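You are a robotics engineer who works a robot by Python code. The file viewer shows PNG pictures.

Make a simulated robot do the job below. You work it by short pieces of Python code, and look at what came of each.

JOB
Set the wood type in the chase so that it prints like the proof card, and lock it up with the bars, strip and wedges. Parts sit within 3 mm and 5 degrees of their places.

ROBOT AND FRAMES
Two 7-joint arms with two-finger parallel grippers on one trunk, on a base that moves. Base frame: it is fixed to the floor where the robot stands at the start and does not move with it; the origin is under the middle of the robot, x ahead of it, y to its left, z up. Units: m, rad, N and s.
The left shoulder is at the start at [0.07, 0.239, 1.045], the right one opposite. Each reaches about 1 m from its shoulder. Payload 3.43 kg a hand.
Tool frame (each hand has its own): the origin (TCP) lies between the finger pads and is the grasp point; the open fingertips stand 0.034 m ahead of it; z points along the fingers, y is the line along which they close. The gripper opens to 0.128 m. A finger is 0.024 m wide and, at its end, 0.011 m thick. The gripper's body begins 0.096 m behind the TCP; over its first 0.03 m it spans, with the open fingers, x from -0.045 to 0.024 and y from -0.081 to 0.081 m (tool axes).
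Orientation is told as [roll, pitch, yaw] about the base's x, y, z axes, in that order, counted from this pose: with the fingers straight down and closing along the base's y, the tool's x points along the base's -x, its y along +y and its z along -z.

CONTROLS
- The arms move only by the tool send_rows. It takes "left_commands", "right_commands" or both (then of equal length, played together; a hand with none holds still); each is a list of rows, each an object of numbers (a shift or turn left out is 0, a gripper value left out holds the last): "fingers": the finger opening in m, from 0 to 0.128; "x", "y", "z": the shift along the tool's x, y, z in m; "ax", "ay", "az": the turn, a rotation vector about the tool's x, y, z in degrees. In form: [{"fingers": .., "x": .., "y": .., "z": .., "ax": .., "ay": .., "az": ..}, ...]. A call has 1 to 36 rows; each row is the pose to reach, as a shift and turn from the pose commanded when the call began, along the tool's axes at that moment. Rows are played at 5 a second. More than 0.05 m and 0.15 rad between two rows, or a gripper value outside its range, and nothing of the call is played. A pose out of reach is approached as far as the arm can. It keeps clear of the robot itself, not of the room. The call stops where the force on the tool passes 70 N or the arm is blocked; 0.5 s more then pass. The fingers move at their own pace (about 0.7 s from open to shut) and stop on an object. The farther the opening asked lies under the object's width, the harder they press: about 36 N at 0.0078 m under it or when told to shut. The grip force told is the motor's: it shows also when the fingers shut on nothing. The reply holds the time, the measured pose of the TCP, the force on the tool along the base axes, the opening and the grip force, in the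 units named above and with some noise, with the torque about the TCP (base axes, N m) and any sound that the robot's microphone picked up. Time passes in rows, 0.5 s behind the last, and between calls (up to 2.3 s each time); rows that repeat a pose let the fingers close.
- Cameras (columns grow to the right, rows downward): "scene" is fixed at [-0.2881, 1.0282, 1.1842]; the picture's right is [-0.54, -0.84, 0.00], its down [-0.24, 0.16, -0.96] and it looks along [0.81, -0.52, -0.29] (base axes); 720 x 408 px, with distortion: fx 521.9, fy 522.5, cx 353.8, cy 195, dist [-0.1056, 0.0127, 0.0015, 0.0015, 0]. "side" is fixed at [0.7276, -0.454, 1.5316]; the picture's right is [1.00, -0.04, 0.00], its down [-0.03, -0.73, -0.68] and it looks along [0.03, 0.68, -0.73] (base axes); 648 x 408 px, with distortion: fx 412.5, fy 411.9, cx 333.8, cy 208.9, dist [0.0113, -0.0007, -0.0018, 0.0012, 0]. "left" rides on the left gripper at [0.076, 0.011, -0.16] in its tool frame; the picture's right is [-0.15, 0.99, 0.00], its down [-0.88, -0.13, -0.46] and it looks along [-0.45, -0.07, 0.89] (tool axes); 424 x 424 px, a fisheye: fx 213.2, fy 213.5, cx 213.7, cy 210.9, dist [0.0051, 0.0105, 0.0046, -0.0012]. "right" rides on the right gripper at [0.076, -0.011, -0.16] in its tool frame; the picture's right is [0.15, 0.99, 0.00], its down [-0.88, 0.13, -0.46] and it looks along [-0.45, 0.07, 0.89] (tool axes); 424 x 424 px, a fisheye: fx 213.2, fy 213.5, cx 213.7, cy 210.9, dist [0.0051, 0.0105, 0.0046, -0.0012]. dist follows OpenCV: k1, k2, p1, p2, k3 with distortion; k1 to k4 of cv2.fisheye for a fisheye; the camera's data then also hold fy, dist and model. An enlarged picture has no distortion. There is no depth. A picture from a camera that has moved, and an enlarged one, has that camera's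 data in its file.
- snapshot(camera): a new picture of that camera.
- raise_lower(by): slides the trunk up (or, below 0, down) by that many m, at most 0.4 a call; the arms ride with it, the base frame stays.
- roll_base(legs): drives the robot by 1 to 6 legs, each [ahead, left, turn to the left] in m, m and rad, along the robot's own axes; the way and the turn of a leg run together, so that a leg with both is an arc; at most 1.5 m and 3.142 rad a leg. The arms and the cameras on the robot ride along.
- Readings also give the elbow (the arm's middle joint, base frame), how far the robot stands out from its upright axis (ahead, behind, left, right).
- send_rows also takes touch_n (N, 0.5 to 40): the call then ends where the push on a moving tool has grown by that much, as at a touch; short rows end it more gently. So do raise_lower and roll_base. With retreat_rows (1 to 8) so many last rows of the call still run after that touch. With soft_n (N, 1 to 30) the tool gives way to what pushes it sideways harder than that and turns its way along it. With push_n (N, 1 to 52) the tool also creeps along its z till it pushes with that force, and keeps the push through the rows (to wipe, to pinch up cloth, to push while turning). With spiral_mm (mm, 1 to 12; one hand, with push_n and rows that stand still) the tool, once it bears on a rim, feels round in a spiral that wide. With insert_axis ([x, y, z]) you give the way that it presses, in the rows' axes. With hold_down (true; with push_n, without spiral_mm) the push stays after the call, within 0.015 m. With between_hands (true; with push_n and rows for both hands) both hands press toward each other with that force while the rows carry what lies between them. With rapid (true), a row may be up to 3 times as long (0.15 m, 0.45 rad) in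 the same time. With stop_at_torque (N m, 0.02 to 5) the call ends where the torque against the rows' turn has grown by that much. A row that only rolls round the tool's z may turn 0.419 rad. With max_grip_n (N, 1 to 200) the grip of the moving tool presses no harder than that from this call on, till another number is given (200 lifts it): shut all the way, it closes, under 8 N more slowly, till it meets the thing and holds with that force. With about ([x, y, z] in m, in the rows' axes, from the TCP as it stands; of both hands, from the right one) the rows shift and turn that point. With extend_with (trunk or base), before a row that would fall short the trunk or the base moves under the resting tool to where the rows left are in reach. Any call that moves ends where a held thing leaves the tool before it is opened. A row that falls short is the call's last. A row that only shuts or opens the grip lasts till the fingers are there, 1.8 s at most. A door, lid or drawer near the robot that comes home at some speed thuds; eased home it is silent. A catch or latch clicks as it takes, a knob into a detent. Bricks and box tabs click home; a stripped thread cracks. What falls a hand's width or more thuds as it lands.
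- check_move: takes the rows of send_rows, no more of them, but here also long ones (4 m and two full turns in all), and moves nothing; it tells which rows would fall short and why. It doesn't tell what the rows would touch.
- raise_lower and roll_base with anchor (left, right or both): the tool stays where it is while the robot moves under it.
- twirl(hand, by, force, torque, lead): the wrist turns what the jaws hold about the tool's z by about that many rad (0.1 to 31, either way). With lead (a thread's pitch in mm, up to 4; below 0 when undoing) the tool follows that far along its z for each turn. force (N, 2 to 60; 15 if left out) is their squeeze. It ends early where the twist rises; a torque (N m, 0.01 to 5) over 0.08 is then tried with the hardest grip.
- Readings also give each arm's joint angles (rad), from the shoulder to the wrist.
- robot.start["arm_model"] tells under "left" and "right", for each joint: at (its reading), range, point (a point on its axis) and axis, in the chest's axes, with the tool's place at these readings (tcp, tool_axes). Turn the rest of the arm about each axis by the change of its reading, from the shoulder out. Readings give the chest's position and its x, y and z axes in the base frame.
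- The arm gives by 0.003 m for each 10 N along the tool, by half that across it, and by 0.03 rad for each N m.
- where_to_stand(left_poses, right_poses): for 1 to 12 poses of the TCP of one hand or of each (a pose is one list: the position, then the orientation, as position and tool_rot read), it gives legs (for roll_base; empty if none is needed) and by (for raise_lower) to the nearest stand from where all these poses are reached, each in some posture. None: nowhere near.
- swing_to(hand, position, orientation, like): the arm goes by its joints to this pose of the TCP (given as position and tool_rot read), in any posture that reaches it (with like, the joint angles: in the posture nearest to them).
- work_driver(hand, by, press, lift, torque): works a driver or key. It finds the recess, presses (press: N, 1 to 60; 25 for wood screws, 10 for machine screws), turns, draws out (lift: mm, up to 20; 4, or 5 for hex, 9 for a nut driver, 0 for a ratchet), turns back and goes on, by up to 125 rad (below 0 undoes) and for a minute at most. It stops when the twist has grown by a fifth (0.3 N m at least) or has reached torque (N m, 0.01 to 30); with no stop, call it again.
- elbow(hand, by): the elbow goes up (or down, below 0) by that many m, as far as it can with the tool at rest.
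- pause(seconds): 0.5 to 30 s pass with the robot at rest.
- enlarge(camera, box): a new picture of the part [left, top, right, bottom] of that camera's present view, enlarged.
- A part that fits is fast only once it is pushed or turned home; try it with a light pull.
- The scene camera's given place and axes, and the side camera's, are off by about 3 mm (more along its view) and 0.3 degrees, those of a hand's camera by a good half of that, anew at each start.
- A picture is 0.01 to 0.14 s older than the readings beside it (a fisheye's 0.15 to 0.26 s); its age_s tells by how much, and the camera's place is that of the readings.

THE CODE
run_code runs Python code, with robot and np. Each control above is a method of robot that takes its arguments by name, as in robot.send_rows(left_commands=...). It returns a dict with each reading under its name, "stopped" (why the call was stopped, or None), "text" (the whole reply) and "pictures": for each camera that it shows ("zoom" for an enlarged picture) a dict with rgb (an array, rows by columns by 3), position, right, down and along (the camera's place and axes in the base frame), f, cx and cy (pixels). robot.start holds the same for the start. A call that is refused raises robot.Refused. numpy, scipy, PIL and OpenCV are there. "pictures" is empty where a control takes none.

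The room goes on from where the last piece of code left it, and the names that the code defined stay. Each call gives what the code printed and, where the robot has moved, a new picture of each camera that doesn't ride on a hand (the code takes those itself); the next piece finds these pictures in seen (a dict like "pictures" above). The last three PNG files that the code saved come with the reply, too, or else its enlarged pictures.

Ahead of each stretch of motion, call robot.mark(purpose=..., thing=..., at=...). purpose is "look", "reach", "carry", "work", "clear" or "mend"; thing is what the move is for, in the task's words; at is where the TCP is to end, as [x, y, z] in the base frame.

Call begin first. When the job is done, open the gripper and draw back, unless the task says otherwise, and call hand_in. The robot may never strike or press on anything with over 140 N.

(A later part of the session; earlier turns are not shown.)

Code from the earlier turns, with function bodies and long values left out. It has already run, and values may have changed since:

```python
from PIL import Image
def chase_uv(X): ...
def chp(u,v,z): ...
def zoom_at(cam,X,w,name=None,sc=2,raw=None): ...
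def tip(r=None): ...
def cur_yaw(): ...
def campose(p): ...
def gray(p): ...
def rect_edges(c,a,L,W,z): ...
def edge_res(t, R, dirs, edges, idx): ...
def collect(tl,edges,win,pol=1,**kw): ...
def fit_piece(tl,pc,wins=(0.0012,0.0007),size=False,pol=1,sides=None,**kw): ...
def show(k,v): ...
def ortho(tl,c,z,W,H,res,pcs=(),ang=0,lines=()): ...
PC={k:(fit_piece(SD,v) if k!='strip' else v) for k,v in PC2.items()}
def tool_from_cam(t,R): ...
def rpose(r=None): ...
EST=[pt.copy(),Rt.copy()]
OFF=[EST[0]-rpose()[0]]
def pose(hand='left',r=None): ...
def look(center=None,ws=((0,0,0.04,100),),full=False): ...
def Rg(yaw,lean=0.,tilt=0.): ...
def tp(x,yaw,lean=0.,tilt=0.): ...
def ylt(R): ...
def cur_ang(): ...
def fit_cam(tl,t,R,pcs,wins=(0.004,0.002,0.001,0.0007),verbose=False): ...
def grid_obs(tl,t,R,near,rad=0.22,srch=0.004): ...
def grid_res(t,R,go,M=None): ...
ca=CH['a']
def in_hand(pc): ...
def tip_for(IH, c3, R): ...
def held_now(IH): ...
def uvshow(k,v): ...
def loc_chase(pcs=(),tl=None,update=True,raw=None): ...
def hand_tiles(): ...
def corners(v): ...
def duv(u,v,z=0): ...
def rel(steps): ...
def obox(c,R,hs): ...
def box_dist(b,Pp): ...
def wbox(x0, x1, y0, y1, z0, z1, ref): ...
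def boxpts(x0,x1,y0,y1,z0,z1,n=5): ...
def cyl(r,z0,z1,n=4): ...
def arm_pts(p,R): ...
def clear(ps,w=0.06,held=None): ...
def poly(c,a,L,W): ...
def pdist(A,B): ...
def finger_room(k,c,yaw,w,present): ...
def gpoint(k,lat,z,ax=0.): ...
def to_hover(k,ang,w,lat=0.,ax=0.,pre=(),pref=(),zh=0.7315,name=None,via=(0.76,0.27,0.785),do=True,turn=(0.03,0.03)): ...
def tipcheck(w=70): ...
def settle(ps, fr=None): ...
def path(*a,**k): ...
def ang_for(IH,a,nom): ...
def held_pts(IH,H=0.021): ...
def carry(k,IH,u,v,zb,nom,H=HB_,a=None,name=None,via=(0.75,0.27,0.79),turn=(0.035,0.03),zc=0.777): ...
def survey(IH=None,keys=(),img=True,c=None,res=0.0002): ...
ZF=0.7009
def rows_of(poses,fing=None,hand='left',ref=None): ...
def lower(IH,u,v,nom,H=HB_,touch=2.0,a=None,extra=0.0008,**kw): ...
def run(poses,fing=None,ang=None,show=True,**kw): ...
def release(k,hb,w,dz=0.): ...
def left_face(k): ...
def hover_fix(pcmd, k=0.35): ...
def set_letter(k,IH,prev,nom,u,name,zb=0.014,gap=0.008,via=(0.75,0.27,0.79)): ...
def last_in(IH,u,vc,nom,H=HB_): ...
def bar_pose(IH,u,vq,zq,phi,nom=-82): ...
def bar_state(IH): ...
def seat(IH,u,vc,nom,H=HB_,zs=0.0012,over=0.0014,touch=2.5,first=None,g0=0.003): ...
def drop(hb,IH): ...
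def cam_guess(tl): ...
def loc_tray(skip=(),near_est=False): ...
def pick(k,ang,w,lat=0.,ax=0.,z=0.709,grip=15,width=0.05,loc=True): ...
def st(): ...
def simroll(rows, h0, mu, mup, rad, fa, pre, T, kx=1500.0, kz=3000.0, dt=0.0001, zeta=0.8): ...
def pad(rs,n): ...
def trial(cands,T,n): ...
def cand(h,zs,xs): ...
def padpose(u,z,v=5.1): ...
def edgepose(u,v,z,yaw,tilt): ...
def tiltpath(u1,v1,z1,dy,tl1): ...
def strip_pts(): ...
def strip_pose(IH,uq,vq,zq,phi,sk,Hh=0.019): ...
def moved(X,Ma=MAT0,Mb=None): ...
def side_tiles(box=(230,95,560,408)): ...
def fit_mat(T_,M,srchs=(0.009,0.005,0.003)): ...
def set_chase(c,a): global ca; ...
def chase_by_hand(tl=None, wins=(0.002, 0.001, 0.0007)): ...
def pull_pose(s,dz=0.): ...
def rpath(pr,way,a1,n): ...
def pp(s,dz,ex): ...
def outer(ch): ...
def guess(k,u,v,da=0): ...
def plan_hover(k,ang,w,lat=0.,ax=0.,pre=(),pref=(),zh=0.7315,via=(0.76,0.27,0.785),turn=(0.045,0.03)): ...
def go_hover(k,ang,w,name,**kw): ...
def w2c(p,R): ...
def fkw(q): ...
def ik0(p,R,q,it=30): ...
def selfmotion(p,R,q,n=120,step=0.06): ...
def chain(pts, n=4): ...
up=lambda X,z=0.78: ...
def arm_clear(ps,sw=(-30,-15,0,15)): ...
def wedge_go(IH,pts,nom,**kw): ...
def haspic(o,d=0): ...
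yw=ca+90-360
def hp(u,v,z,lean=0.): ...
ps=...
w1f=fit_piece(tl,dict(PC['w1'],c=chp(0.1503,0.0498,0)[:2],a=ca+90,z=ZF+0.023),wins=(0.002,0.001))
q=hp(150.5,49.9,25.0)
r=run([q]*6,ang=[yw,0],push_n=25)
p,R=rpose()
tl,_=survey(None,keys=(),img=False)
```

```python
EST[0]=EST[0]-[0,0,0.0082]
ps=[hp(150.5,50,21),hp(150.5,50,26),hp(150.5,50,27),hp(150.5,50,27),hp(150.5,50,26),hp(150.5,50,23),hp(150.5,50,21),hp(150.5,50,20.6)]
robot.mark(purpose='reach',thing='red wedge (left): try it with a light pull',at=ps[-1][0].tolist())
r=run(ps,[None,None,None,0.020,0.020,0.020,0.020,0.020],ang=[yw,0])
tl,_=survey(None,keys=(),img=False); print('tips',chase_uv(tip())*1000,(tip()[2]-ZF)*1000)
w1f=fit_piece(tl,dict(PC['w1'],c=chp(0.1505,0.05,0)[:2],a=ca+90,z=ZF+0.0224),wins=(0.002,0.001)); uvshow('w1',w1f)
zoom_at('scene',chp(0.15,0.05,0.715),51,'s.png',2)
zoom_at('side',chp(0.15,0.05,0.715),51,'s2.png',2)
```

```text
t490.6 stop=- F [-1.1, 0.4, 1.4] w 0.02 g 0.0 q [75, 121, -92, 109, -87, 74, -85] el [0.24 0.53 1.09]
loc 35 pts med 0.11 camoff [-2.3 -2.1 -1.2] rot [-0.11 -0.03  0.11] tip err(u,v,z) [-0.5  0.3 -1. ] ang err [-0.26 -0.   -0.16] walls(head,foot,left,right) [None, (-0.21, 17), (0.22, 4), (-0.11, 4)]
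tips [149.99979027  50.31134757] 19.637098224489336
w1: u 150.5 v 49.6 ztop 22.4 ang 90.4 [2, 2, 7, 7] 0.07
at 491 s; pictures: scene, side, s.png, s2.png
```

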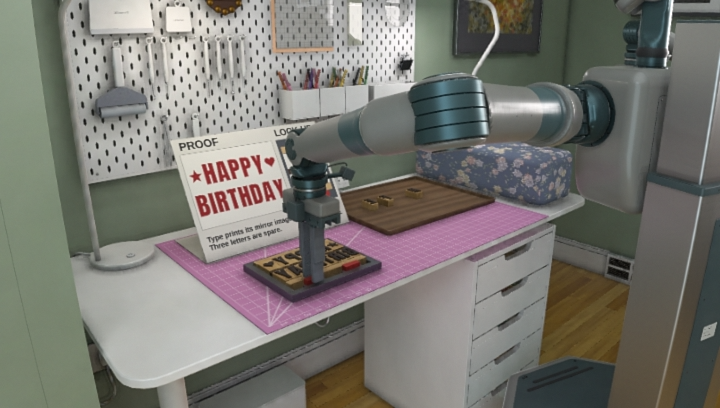

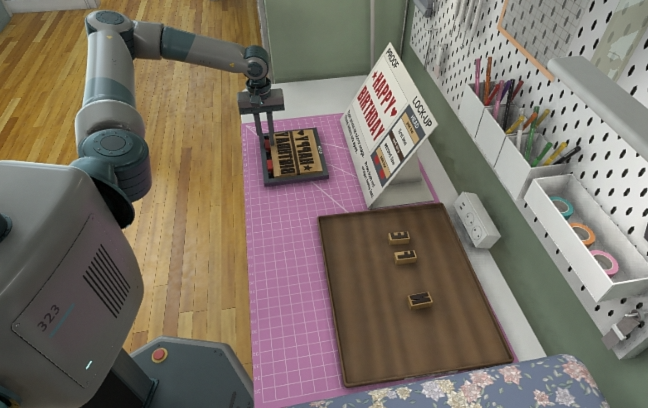

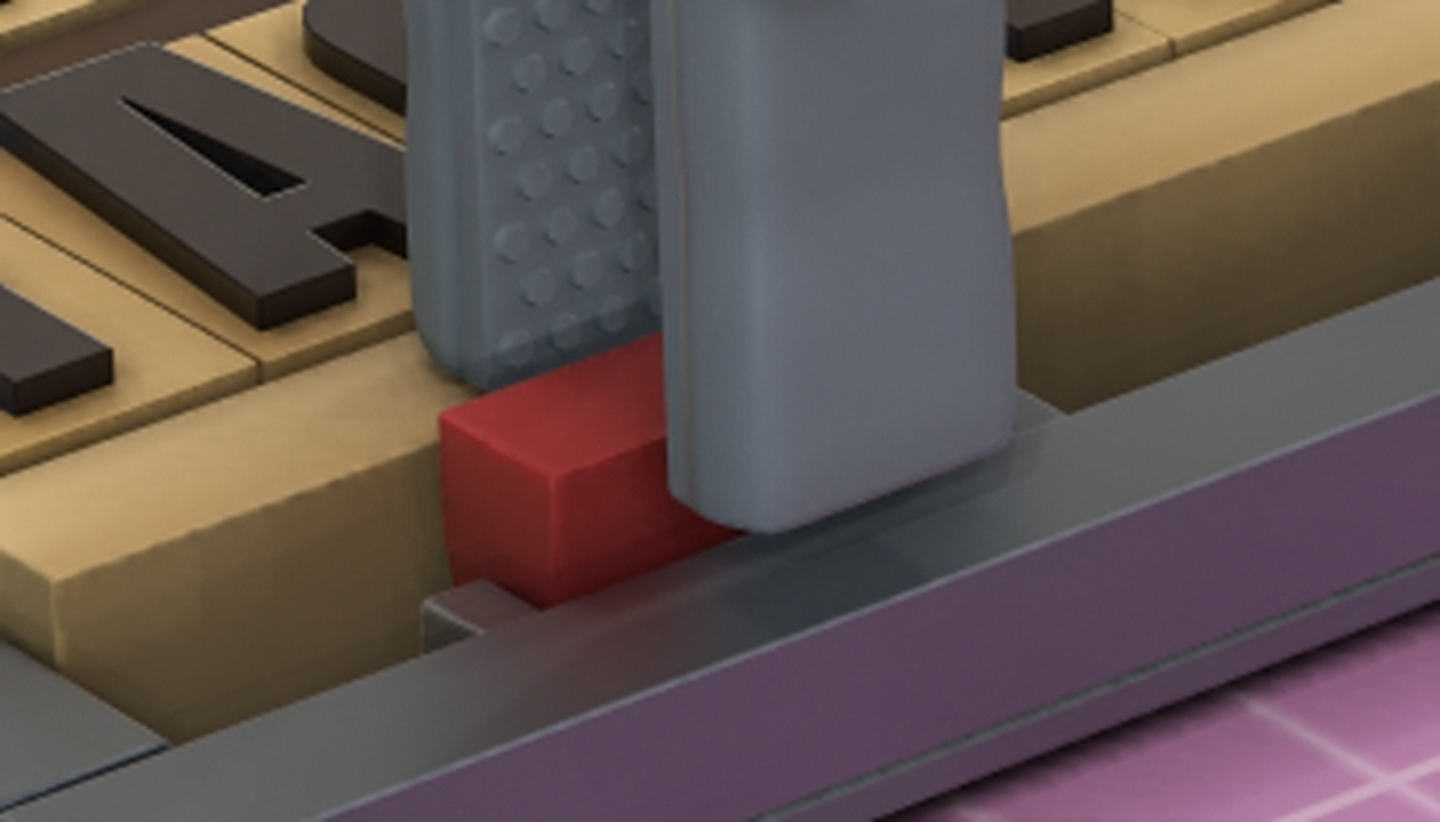

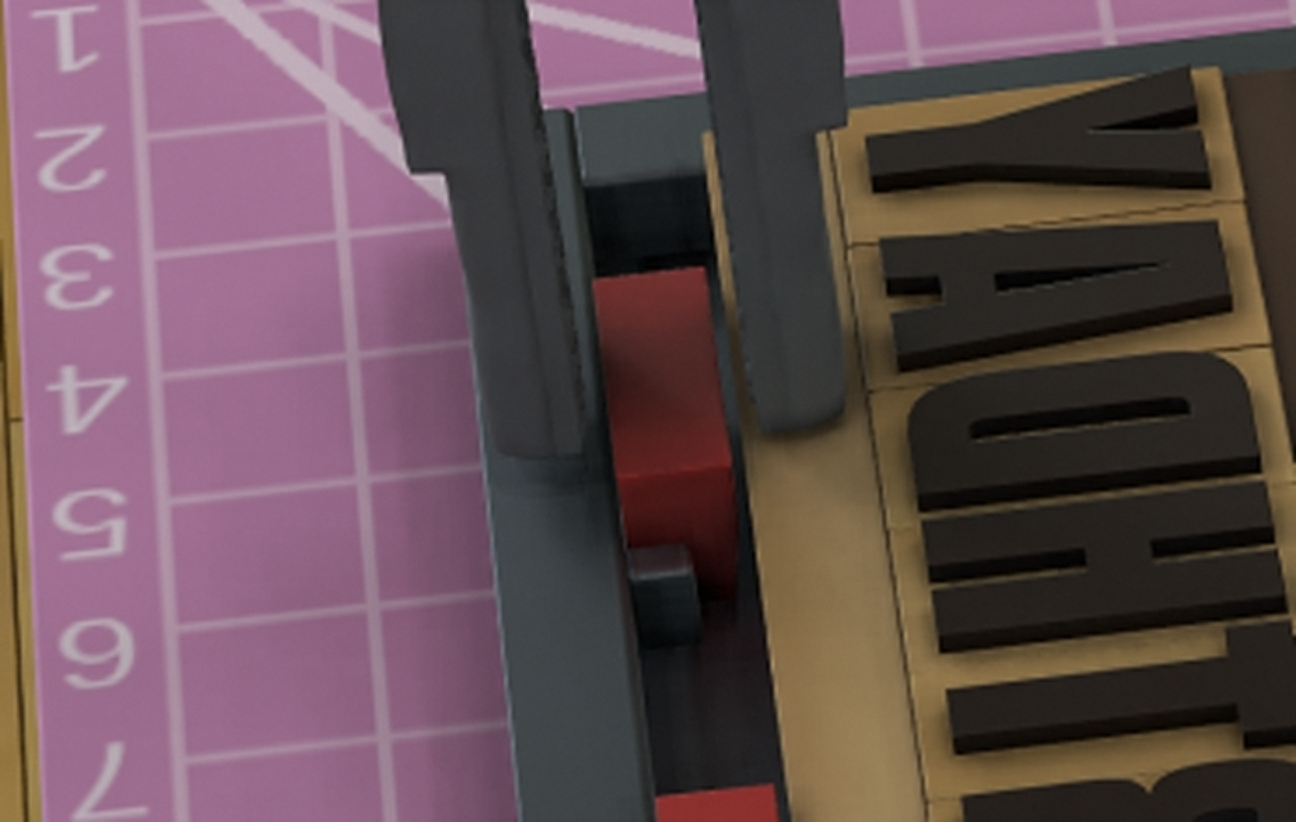

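```python
def light_pull(name,du,dz):
    q=rel([(du,0,dz)])[0]
    robot.mark(purpose='work',thing=name+': try it with a light pull',at=(q[0]+[0,0,0.0015]).tolist())
    r=run([q,q,q],[None,None,0.0],max_grip_n=12)
    if r['left_finger_force']<6: r=run([q],0.0,max_grip_n=12)
    F0=np.array(r.get('left_mean force',r['left_wrist_force'])); z0=r['left_position'][2]
    ps=rel([(0,0,0.6),(0,0,1.1),(0,0,1.5),(0,0,1.5),(0,0,1.5)])
    r=run(ps,touch_n=4.5)
    print('pull',np.array(r.get('left_mean force',r['left_wrist_force']))-F0,'rose',(r['left_position'][2]-z0)*1000,'w',r['left_grip_width'])
    return r
r=light_pull('red wedge (left)',0.5,0.7)
zoom_at('scene',chp(0.15,0.05,0.715),51,'s.png',2)
```

```text
t491.8 stop=- F [0.15, 0.34, 1.42] w 0.0135 g 9.7 q [75, 121, -92, 109, -87, 74, -85] el [0.24 0.53 1.09]
t493.0 stop=- F [1.83, 2.78, -1.46] w 0.0135 g 9.6 q [75, 121, -92, 109, -87, 73, -85] el [0.24 0.53 1.08]
pull [ 1.68  2.44 -2.88] rose 0.0 w 0.0135
at 493 s; pictures: scene, side, s.png
```

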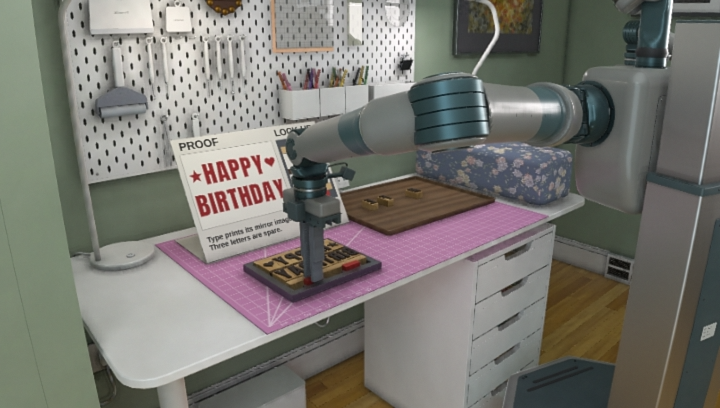

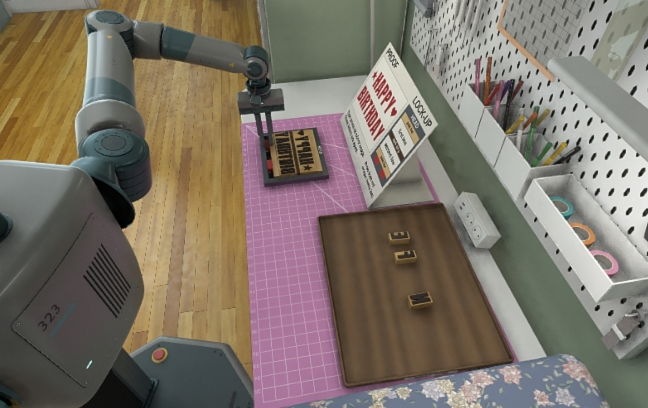

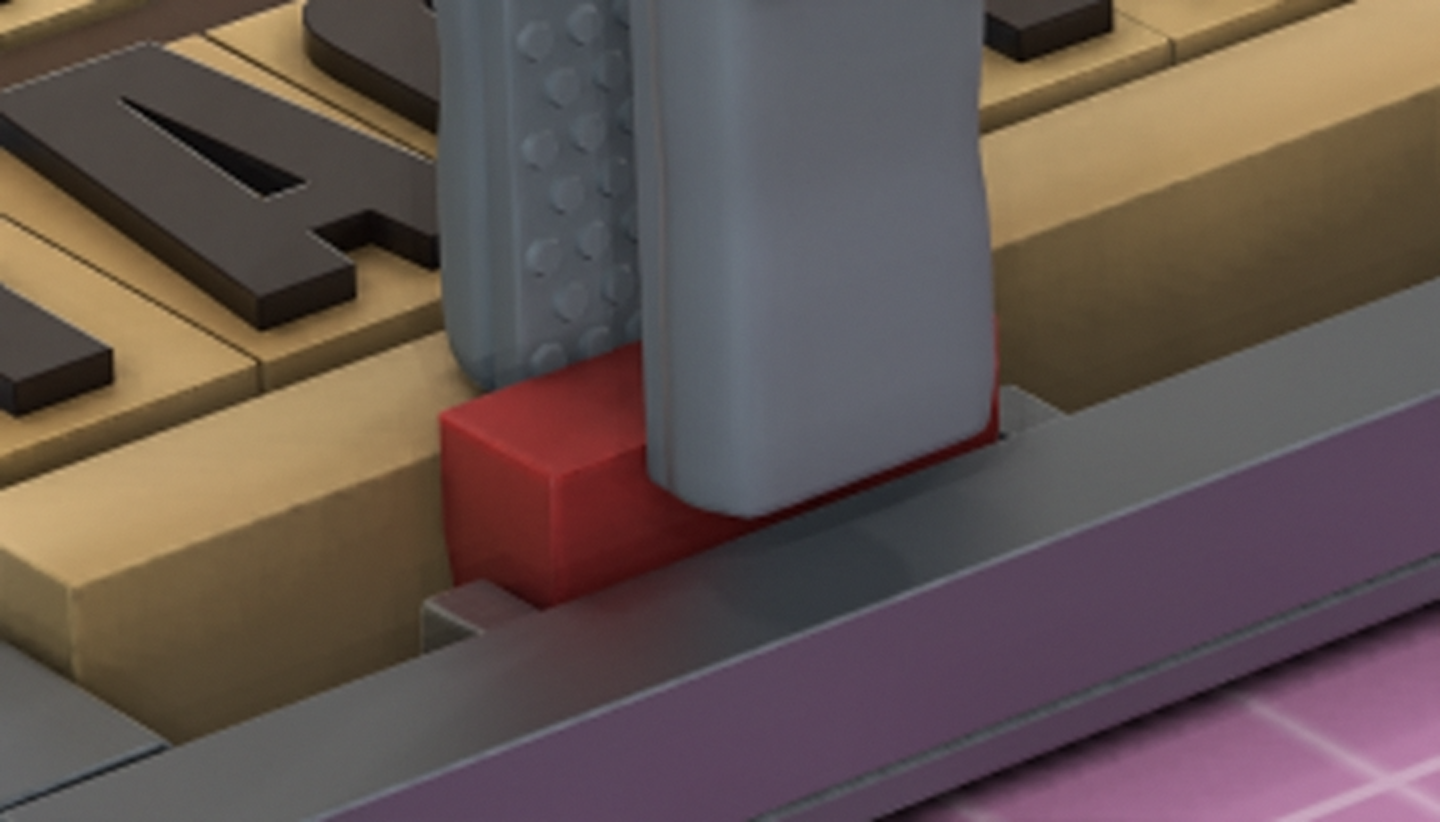

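```python
p,R=pose()
ps=[(p-[0,0,0.0007],R),(p-[0,0,0.0007],R),hp(150.5,50,27),hp(150.5,47,33),hp(150.5,34,36),hp(150.5,10,37),hp(150.5,-18,37),hp(150.5,-40,35),hp(150.5,-48.5,31.5),hp(150.5,-50,27),hp(150.5,-50,24),hp(150.5,-50,22.6),hp(150.5,-50,22.4)]
robot.mark(purpose='reach',thing='red wedge (right): try it with a light pull',at=ps[-1][0].tolist())
r=run(ps,[None]+[0.020]*12,ang=[yw,0])
tl,_=survey(None,keys=('bar2',),img=False); print('tips',chase_uv(tip())*1000,(tip()[2]-ZF)*1000)
w2f=fit_piece(tl,dict(PC['w2'],c=chp(0.1505,-0.05,0)[:2],a=ca+90,z=ZF+0.0224),wins=(0.002,0.001)); uvshow('w2',w2f)
zoom_at('scene',chp(0.15,0.0,0.715),100,'s.png',2)
zoom_at('side',chp(0.15,-0.05,0.715),51,'s2.png',2)
```

```text
t496.2 stop=- F [0.0, 0.1, 0.4] w 0.0205 g 0.0 q [73, 119, -89, 125, -91, 74, -67] el [0.25 0.54 1.09]
loc 67 pts med 0.17 camoff [-2.8 -3.2  0.4] rot [-0.08  0.01 -0.02] tip err(u,v,z) [ 1.1 -0.1  1.1] ang err [-0.16  0.08 -0.02] walls(head,foot,left,right) [None, (-0.13, 13), None, (0.71, 12)]
  bar2: u 134.4 v -0.3 ztop 19.0 ang -89.7 [3, 0, 7, 20] 0.21
tips [151.57139376 -50.07748717] 23.45582508204247
w2: u 150.5 v -50.0 ztop 22.4 ang 88.8 [2, 2, 7, 5] 0.08
at 496 s; pictures: scene, side, s.png, s2.png
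```

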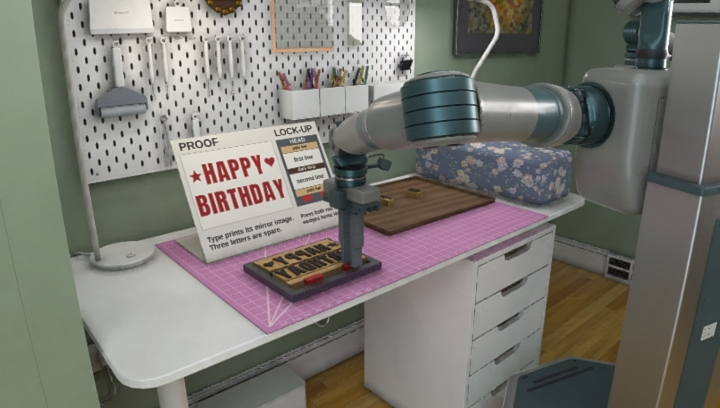

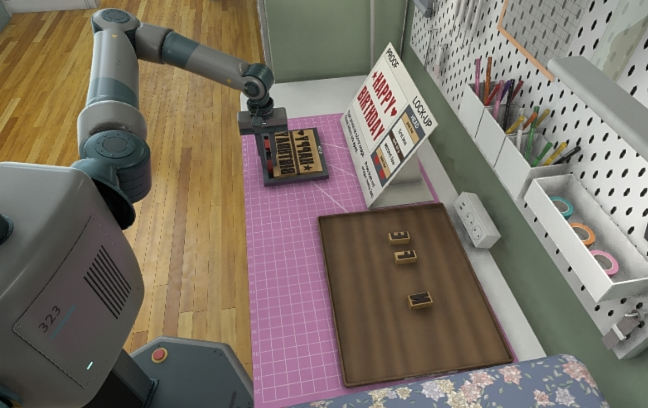

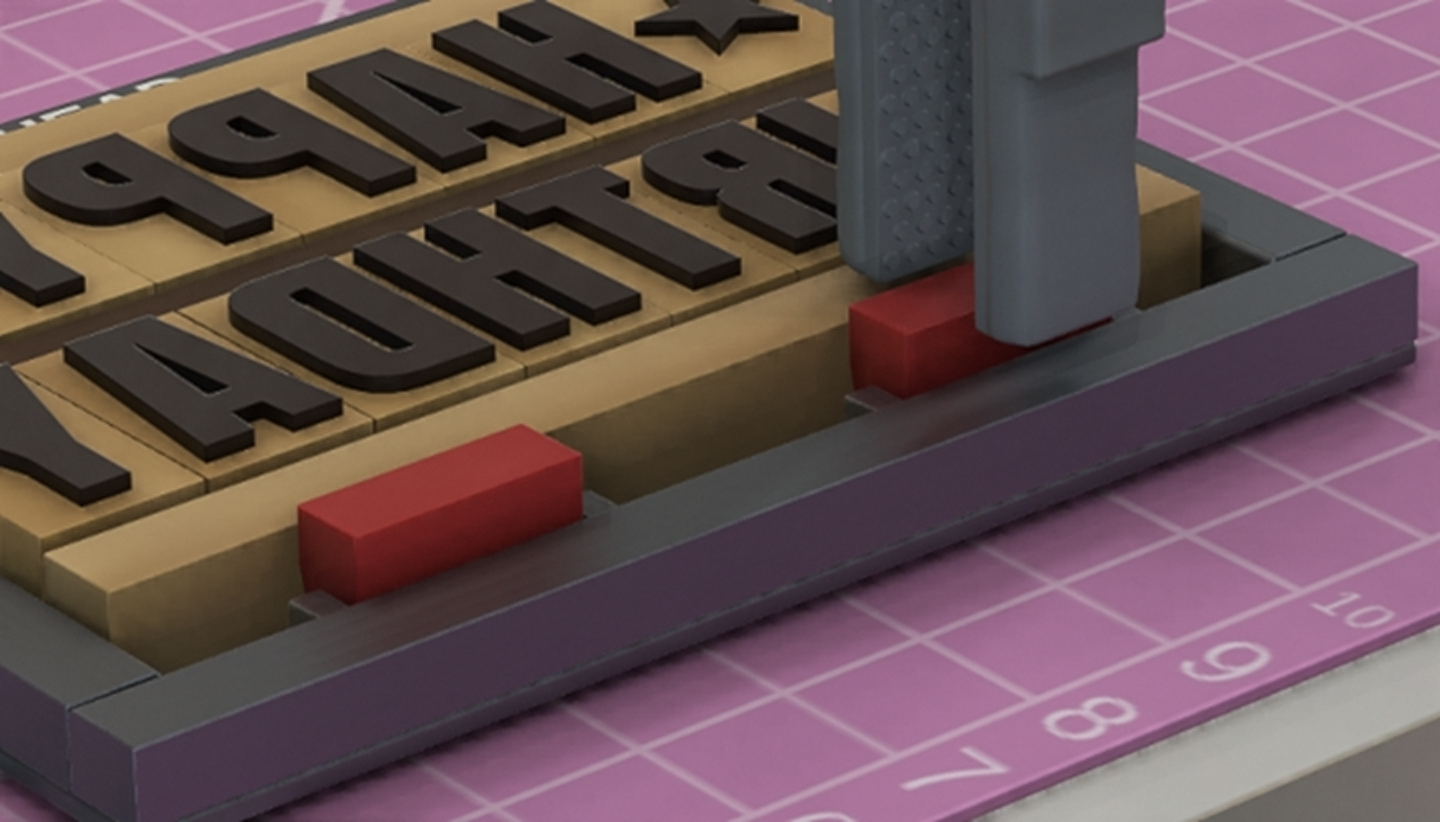

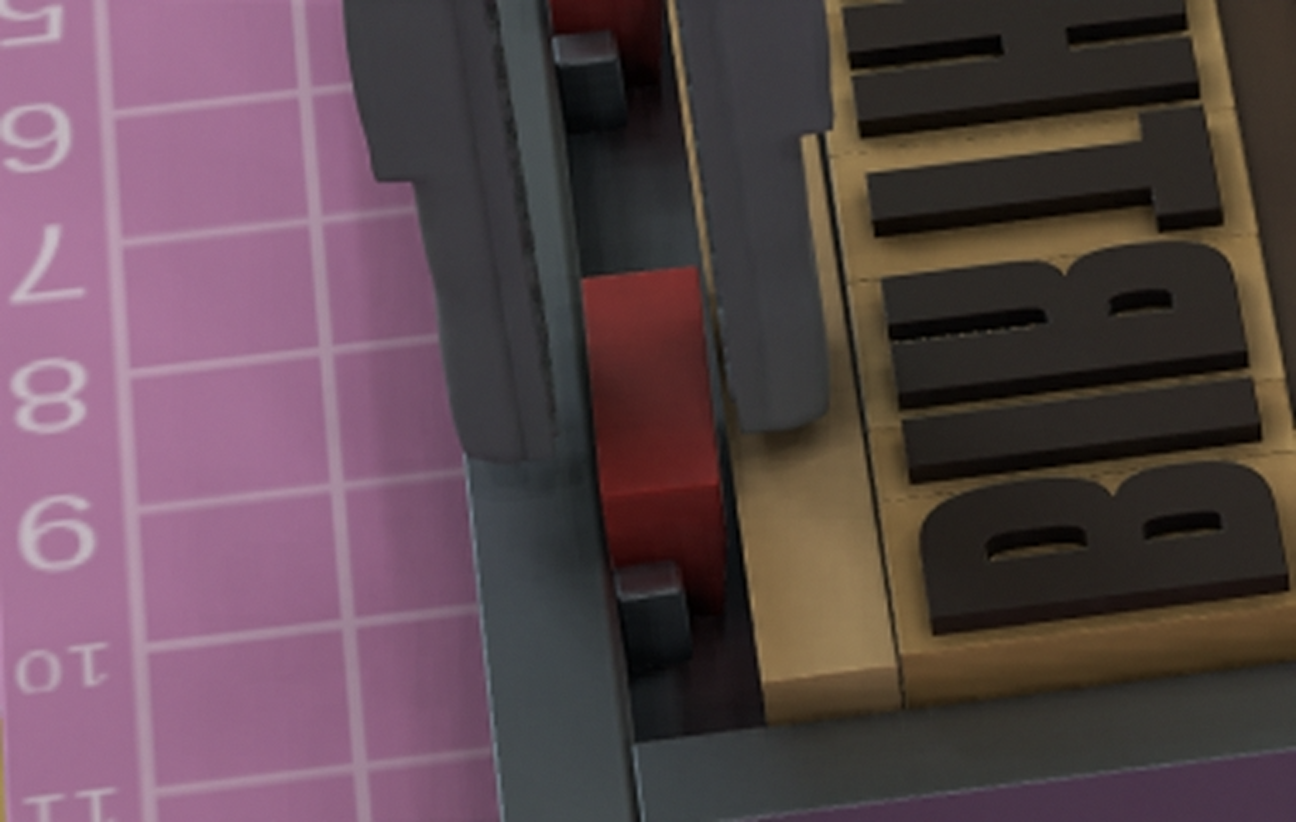

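```python
r=light_pull('red wedge (right)',-1.0,-2.5)
tl,_=survey(None,keys=(),img=False); print('tips',chase_uv(tip())*1000,(tip()[2]-ZF)*1000)
zoom_at('scene',chp(0.15,0.0,0.715),100,'s.png',2)
```

```text
t497.8 stop=- F [-0.18, 0.09, 2.32] w 0.0135 g 10.9 q [74, 119, -90, 125, -92, 74, -66] el [0.25 0.54 1.08]
   >> ['heard: pop']
t499.0 stop=- F [-0.01, 0.31, 0.71] w 0.0135 g 10.1 q [74, 119, -89, 125, -91, 74, -66] el [0.25 0.53 1.08]
pull [ 0.17  0.22 -1.61] rose 2.0000000000000018 w 0.0135
loc 69 pts med 0.17 camoff [-2.5 -2.6 -0.9] rot [-0.03  0.01 -0.01] tip err(u,v,z) [-0.4  0.3 -1.4] ang err [ 0.18  0.04 -0.01] walls(head,foot,left,right) [None, (0.05, 9), None, (0.65, 13)]
tips [150.18498737 -49.75005821] 21.051010842341288
at 499 s; pictures: scene, side, s.png
```

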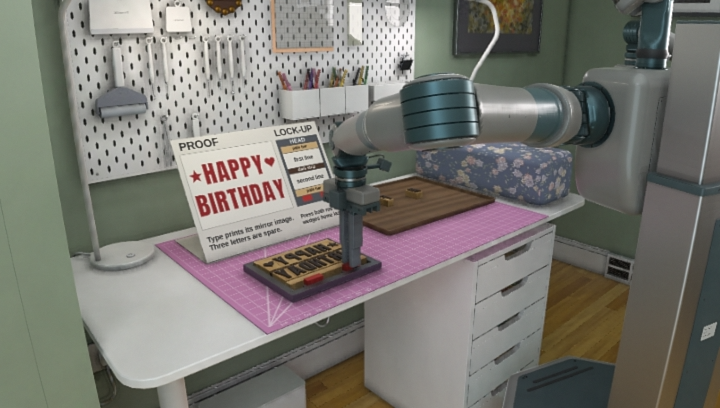

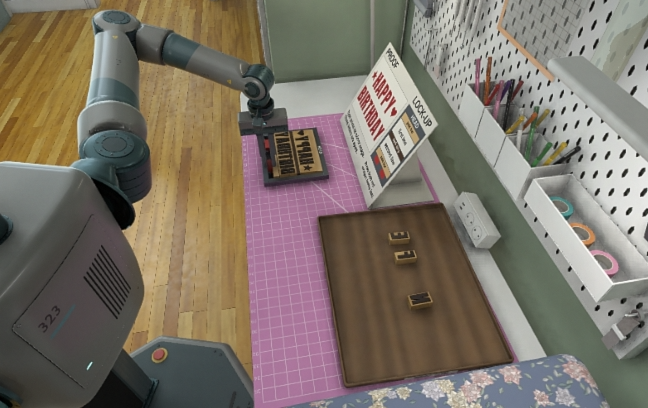

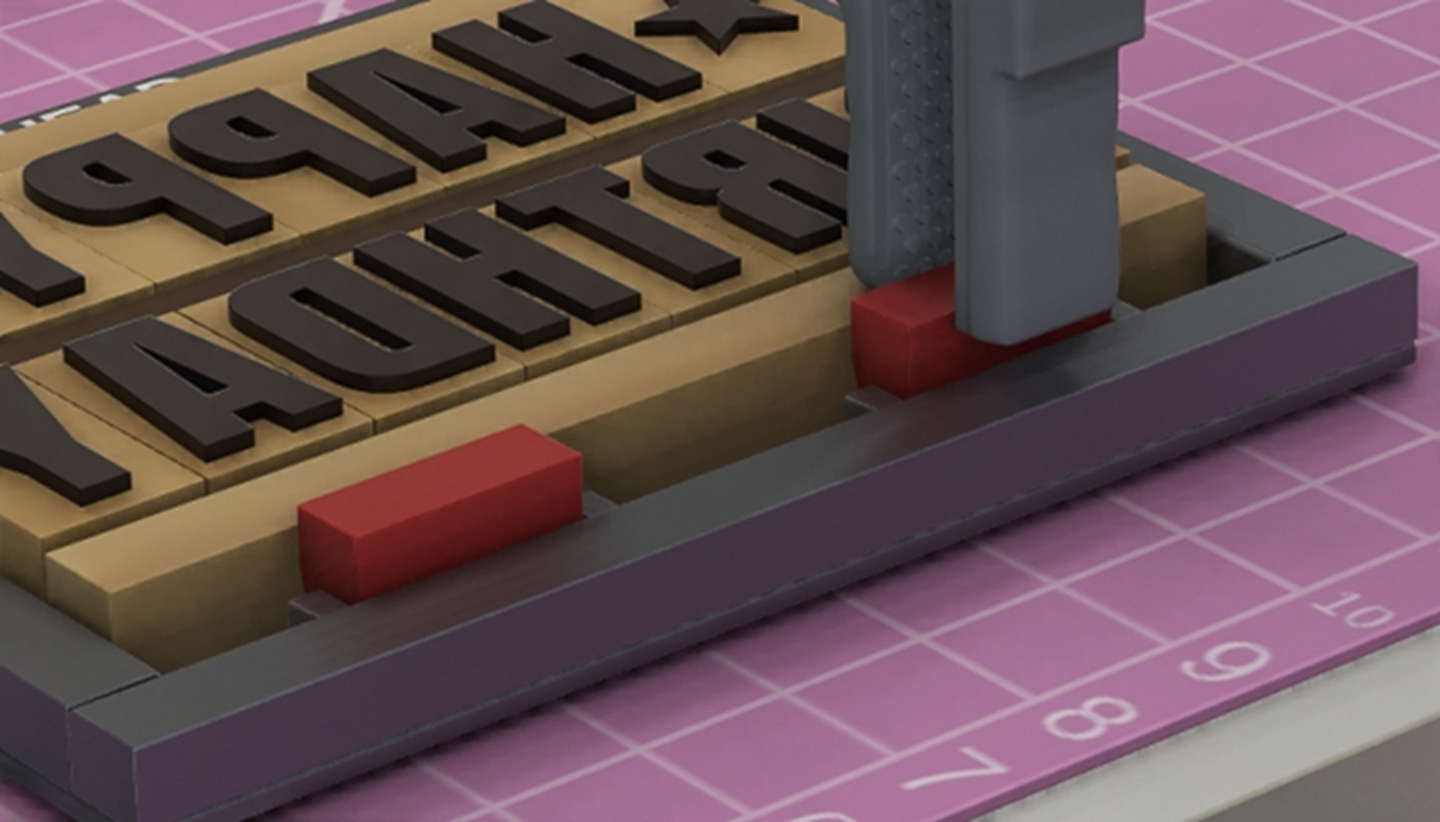

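```python
yv=pose()[1][:,1]; a_h=np.degrees(np.arctan2(yv[1],yv[0]))-90; t0=tip()
vv=dict(PC['w2'],c=chp(chase_uv(t0)[0],-0.0500,0)[:2],a=a_h,z=t0[2]+0.0031)
f=fit_piece(tl,vv,wins=(0.0012,0.0007)); uvshow('held',f); print(a_h-ca)
IH=in_hand(vv); HW=0.0224
robot.mark(purpose='mend',thing='red wedge (right): lift clear to seat it again',at=(pose()[0]+[0,0,0.012]).tolist())
r=wedge_go(IH,[(150.2,-50,4),(150.2,-50,8),(150.2,-50,12),(150.2,-50,14)],[-262,0],touch_n=4)
tl,hb=survey(IH,keys=('bar2',),img=False); cp=campose(tl[0])[0]; print(chase_uv(cp),cp[2]-ZF)
Image.fromarray(ortho(tl,chp(0.149,-0.065,0)[:2],ZF+0.010,1000,600,0.00005,[],ang=ca)).point(lambda x:min(255,int(255*(x/190)**0.8))).save('o.png')
zoom_at('scene',chp(0.15,-0.05,0.715),45,'s.png',2)
zoom_at('side',chp(0.15,-0.06,0.715),41,'s2.png',2)
```

```text
held: u 150.4 v -49.9 ztop 24.2 ang 90.2 [2, 2, 1, 3] 0.05
-270.0375104935234
t500.3 stop=- F [-0.3, 0.1, 0.3] w 0.0135 g 9.7 q [74, 120, -87, 125, -90, 76, -67] el [0.25 0.54 1.08]
loc 68 pts med 0.15 camoff [-1.7 -2.3 -2.1] rot [-0.03  0.04  0.02] tip err(u,v,z) [ 0.2 -0.8 -1.7] ang err [ 0.   -0.03 -0.06] walls(head,foot,left,right) [None, (0.06, 10), None, (0.66, 12)]
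  bar2: u 134.9 v -0.4 ztop 19.0 ang -89.9 [3, 0, 16, 17] 0.11
  held pred: u 150.4 v -50.8 ztop 34.7 ang 89.9 None 0
  held seen: u 150.8 v -50.7 ztop 34.7 ang 90.6 [2, 2, 1, 2] 0.08
[ 0.16312204 -0.12649011] 0.22214355230351346
at 500 s; pictures: scene, side, o.png, s.png, s2.png
```

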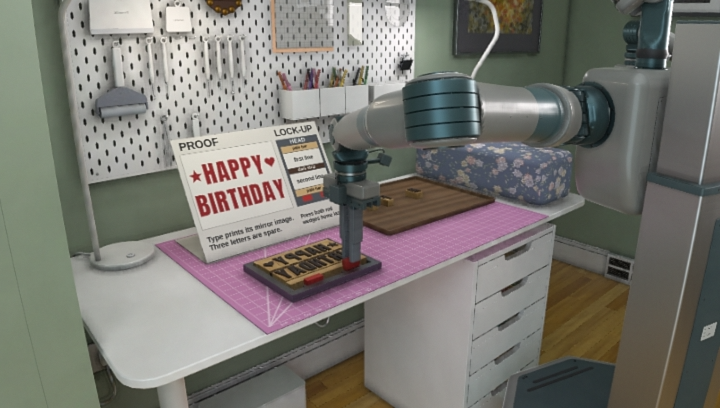

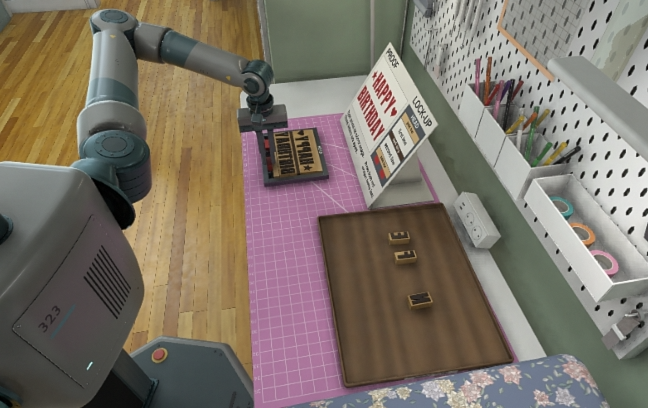

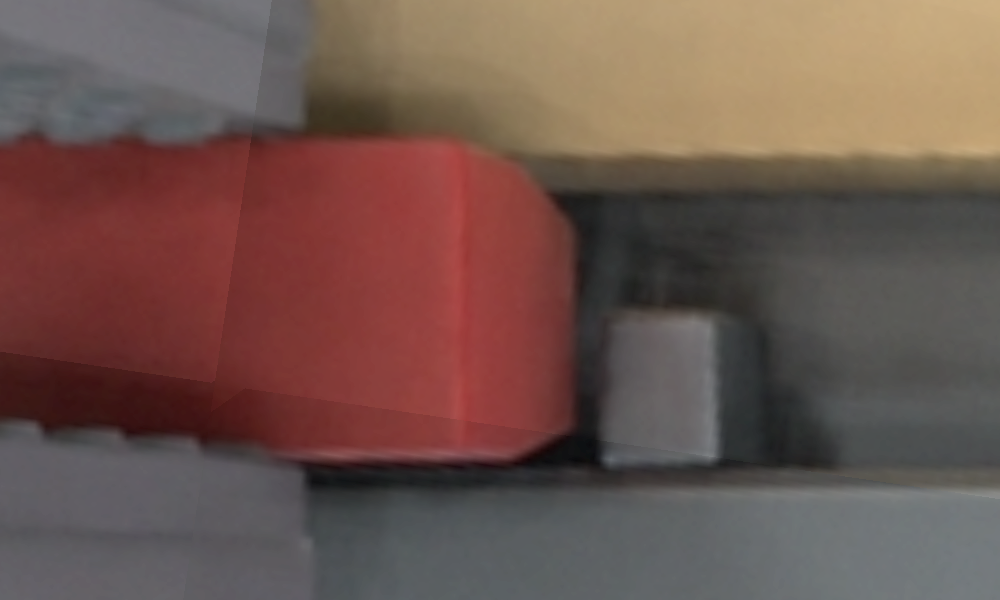

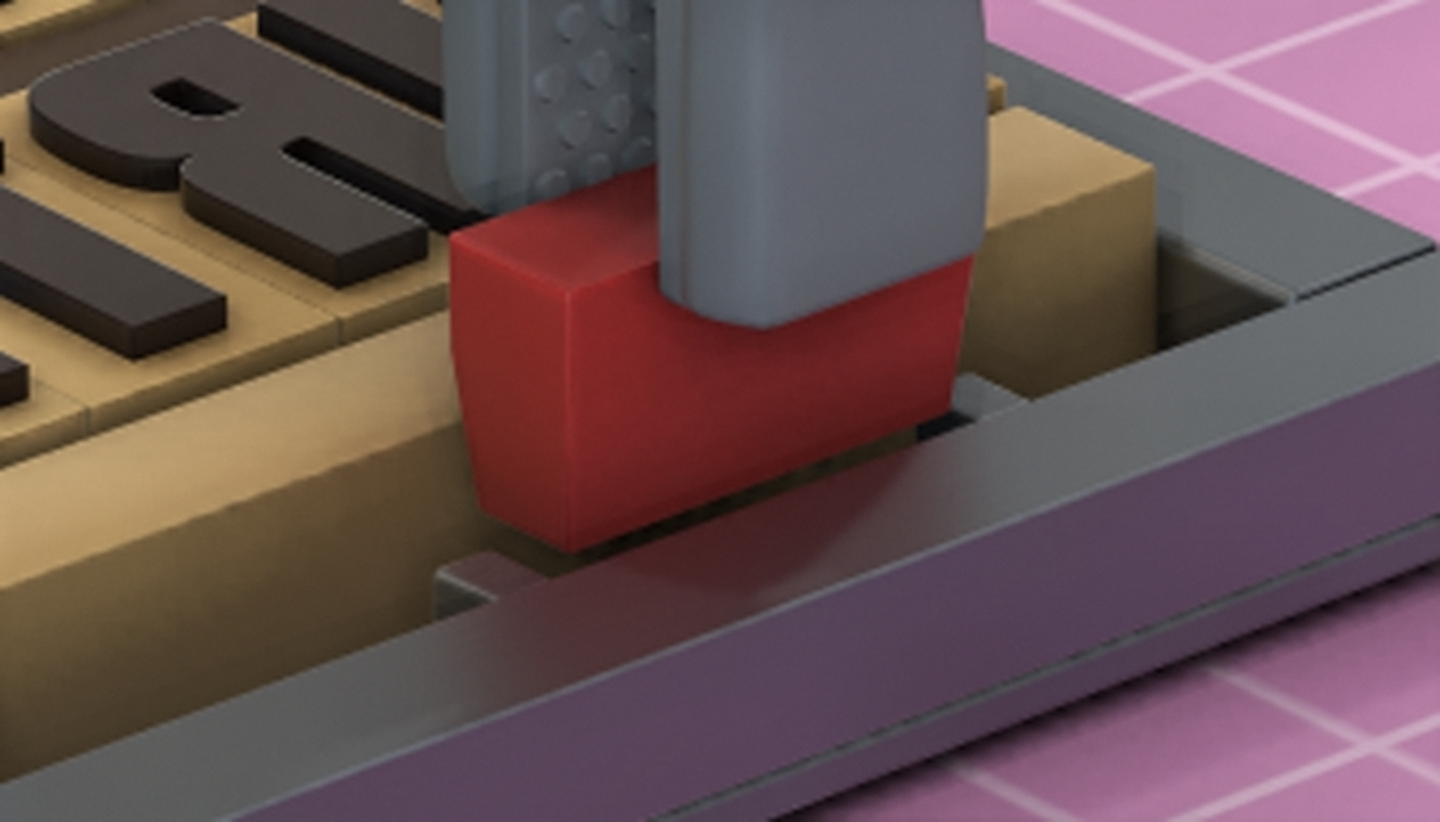

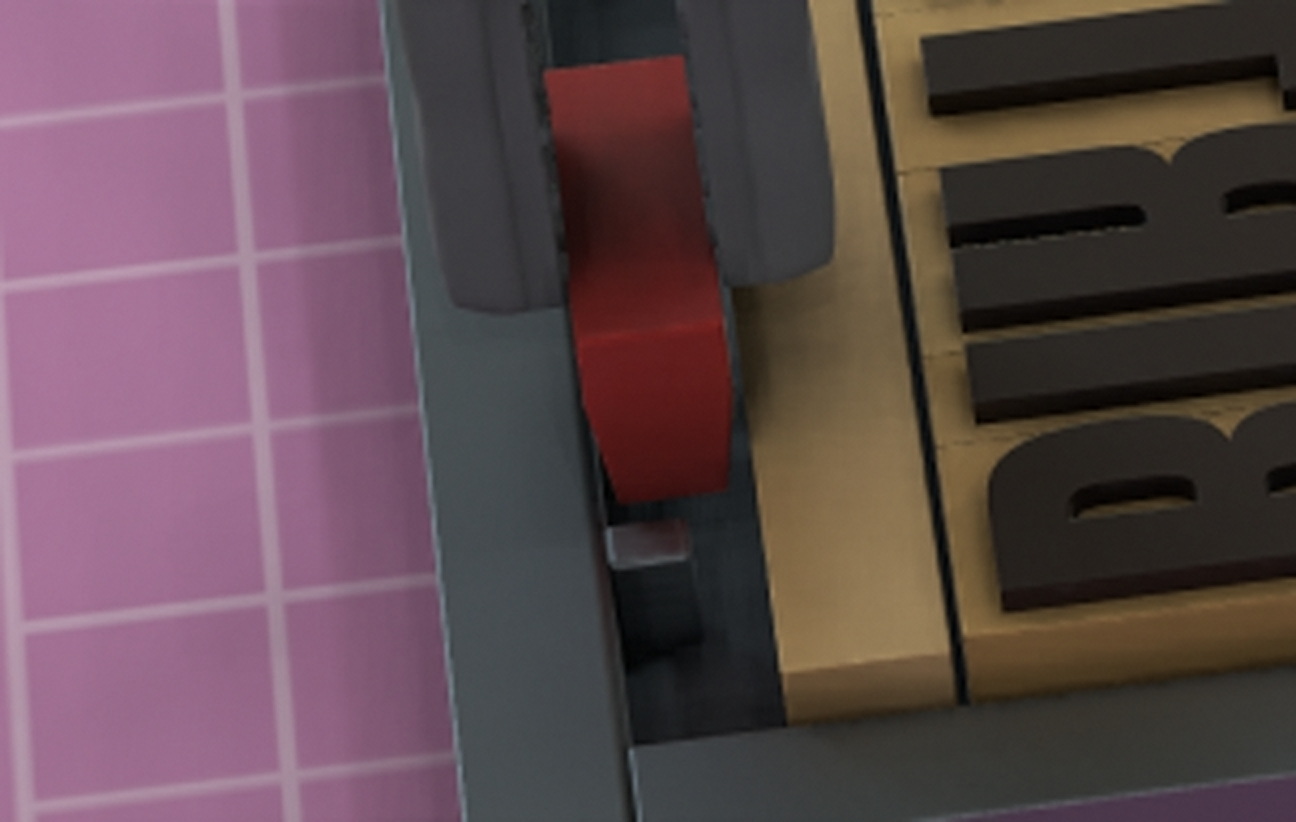

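```python
robot.mark(purpose='mend',thing='red wedge (right): seat it again',at=(pose()[0]-[0,0,0.0105]).tolist())
r=wedge_go(IH,[(150.0,-50.9,11),(149.9,-50.9,9),(149.8,-50.9,6),(149.8,-50.8,3.5),(149.8,-50.8,2.0)],[-262,0],touch_n=3)
tl,hb=survey(IH,keys=('bar2',),img=False); print('tips',chase_uv(tip())*1000,(tip()[2]-ZF)*1000)
Image.fromarray(ortho(tl,chp(0.149,-0.05,0)[:2],ZF+0.023,1200,500,0.00005,[],ang=ca)).point(lambda x:min(255,int(255*(x/190)**0.8))).save('o.png')
zoom_at('side',chp(0.15,-0.06,0.715),41,'s2.png',2)
```

```text
t501.6 stop=- F [0.3, 0.1, 0.8] w 0.0135 g 9.8 q [73, 119, -89, 125, -91, 74, -66] el [0.26 0.54 1.09]
loc 68 pts med 0.16 camoff [-2.5 -1.   1.5] rot [-0.02  0.06  0.03] tip err(u,v,z) [0.6 0.4 2.9] ang err [-0.    0.05 -0.03] walls(head,foot,left,right) [None, (0.04, 9), None, (0.63, 12)]
  bar2: u 134.8 v -0.4 ztop 19.0 ang -89.8 [3, 0, 16, 20] 0.12
  held pred: u 150.4 v -50.4 ztop 27.3 ang 90.0 None 0
  held seen: u 150.7 v -50.4 ztop 27.3 ang 90.4 [1, 2, 1, 4] 0.07
tips [150.39316873 -50.19434837] 24.210859577462607
at 502 s; pictures: scene, side, o.png, s2.png
```

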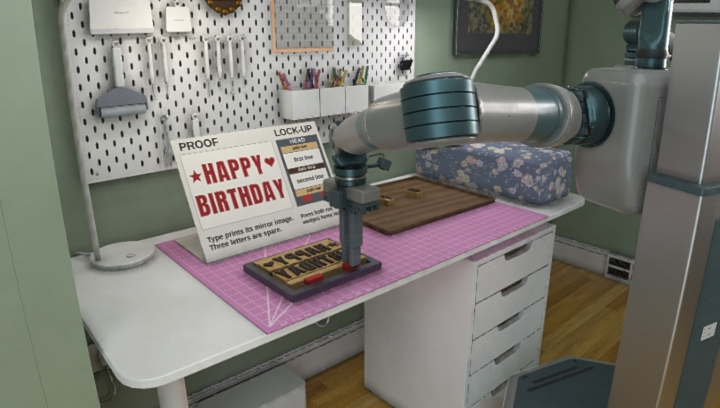

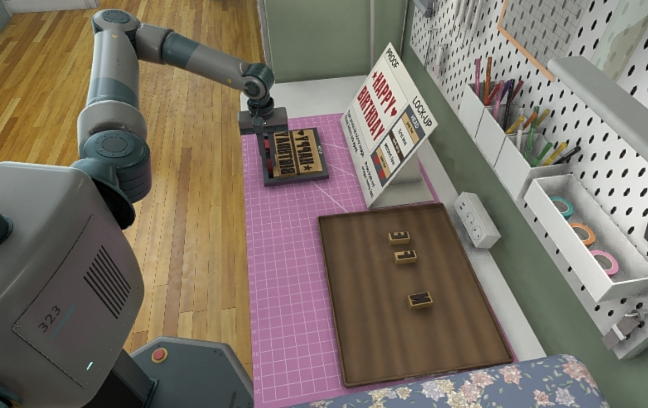

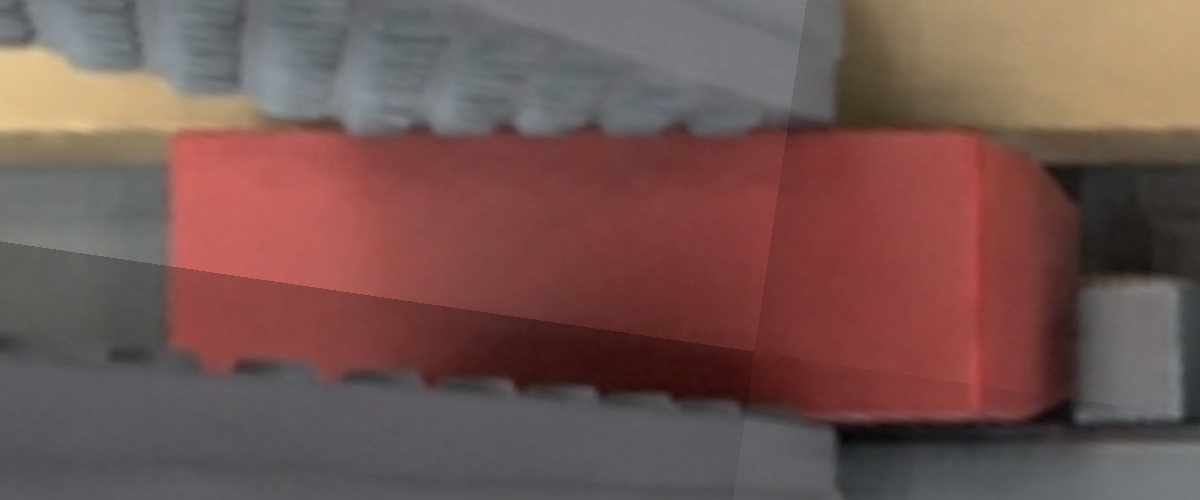

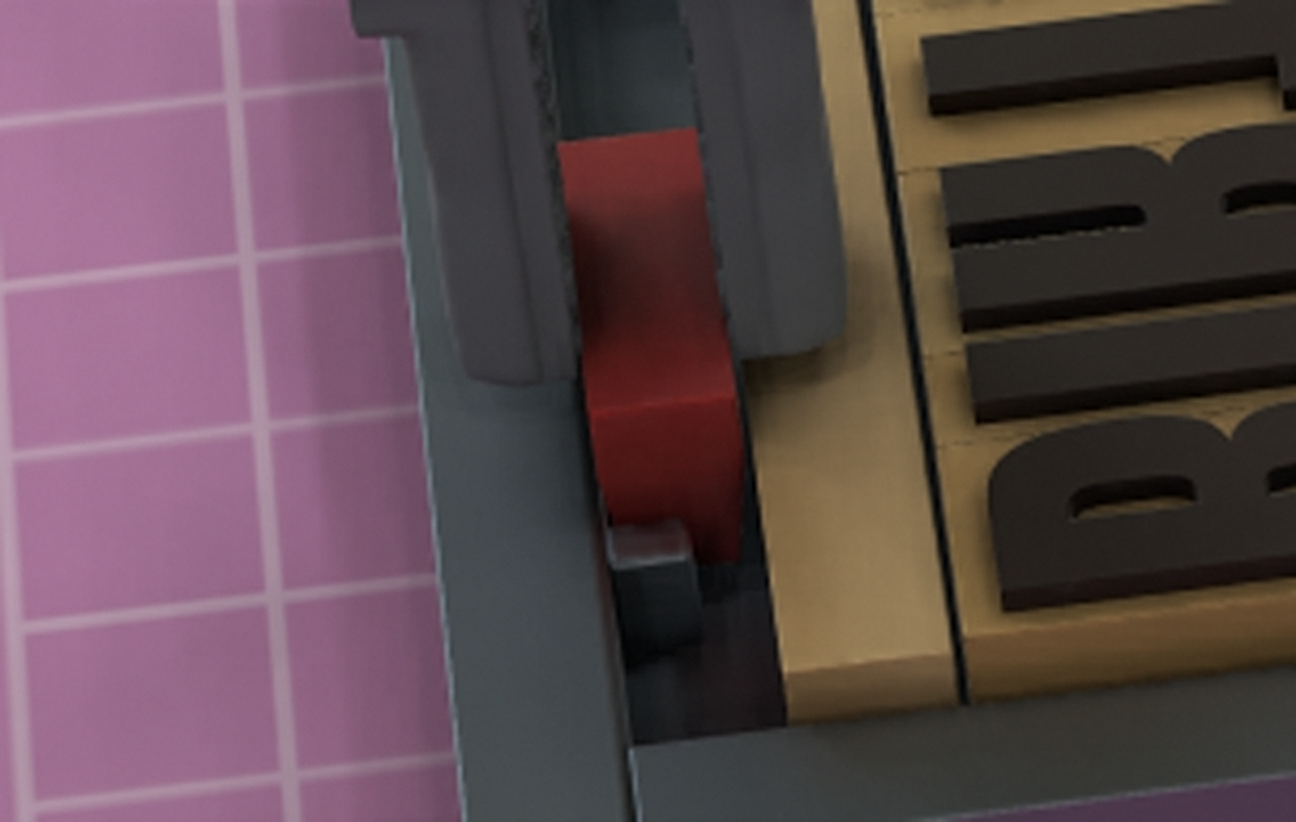

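```python
q1,q2=rel([(-0.3,0,-1.8),(-0.4,0,-3.0)])
ps=[q1,q2,q2,q2,q2,hp(150.0,-50.2,25),hp(150.2,-50.2,29),hp(150.3,-50.2,30),hp(150.3,-50.2,30),hp(150.3,-50.2,30),hp(150.3,-50.2,29.5),hp(150.3,-50.2,29)]
fing=[None,None,None,None,0.019,0.019,0.019,0.019,0.001,0.001,0.001,0.001]
robot.mark(purpose='mend',thing='red wedge (right): seat it again',at=ps[-1][0].tolist())
r=run(ps,fing,ang=[yw,0],max_grip_n=14)
tl,_=survey(None,keys=('bar2',),img=False); print('tips',chase_uv(tip())*1000,(tip()[2]-ZF)*1000)
Image.fromarray(ortho(tl,chp(0.149,-0.05,0)[:2],ZF+0.023,1200,500,0.00005,[],ang=ca)).point(lambda x:min(255,int(255*(x/190)**0.8))).save('o.png')
zoom_at('scene',chp(0.15,-0.05,0.715),45,'s.png',2)
zoom_at('side',chp(0.15,-0.06,0.715),41,'s2.png',2)
```

```text
t505.2 stop=- F [0.5, -0.3, -0.9] w 0.0003 g 0.1 q [73, 119, -88, 125, -91, 75, -66] el [0.25 0.54 1.08]
   >> ['heard: snap']
loc 72 pts med 0.15 camoff [-2.  -1.  -0.1] rot [-0.02  0.01  0.06] tip err(u,v,z) [-1.6 -0.4 -0.6] ang err [ 0.05  0.03 -0.  ] walls(head,foot,left,right) [None, (-0.13, 4), None, (-0.23, 12)]
  bar2: u 133.9 v -0.4 ztop 19.0 ang -90.1 [3, 0, 13, 1] 0.05
tips [148.66898858 -50.58142897] 28.400154587637783
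at 505 s; pictures: scene, side, o.png, s.png, s2.png
```

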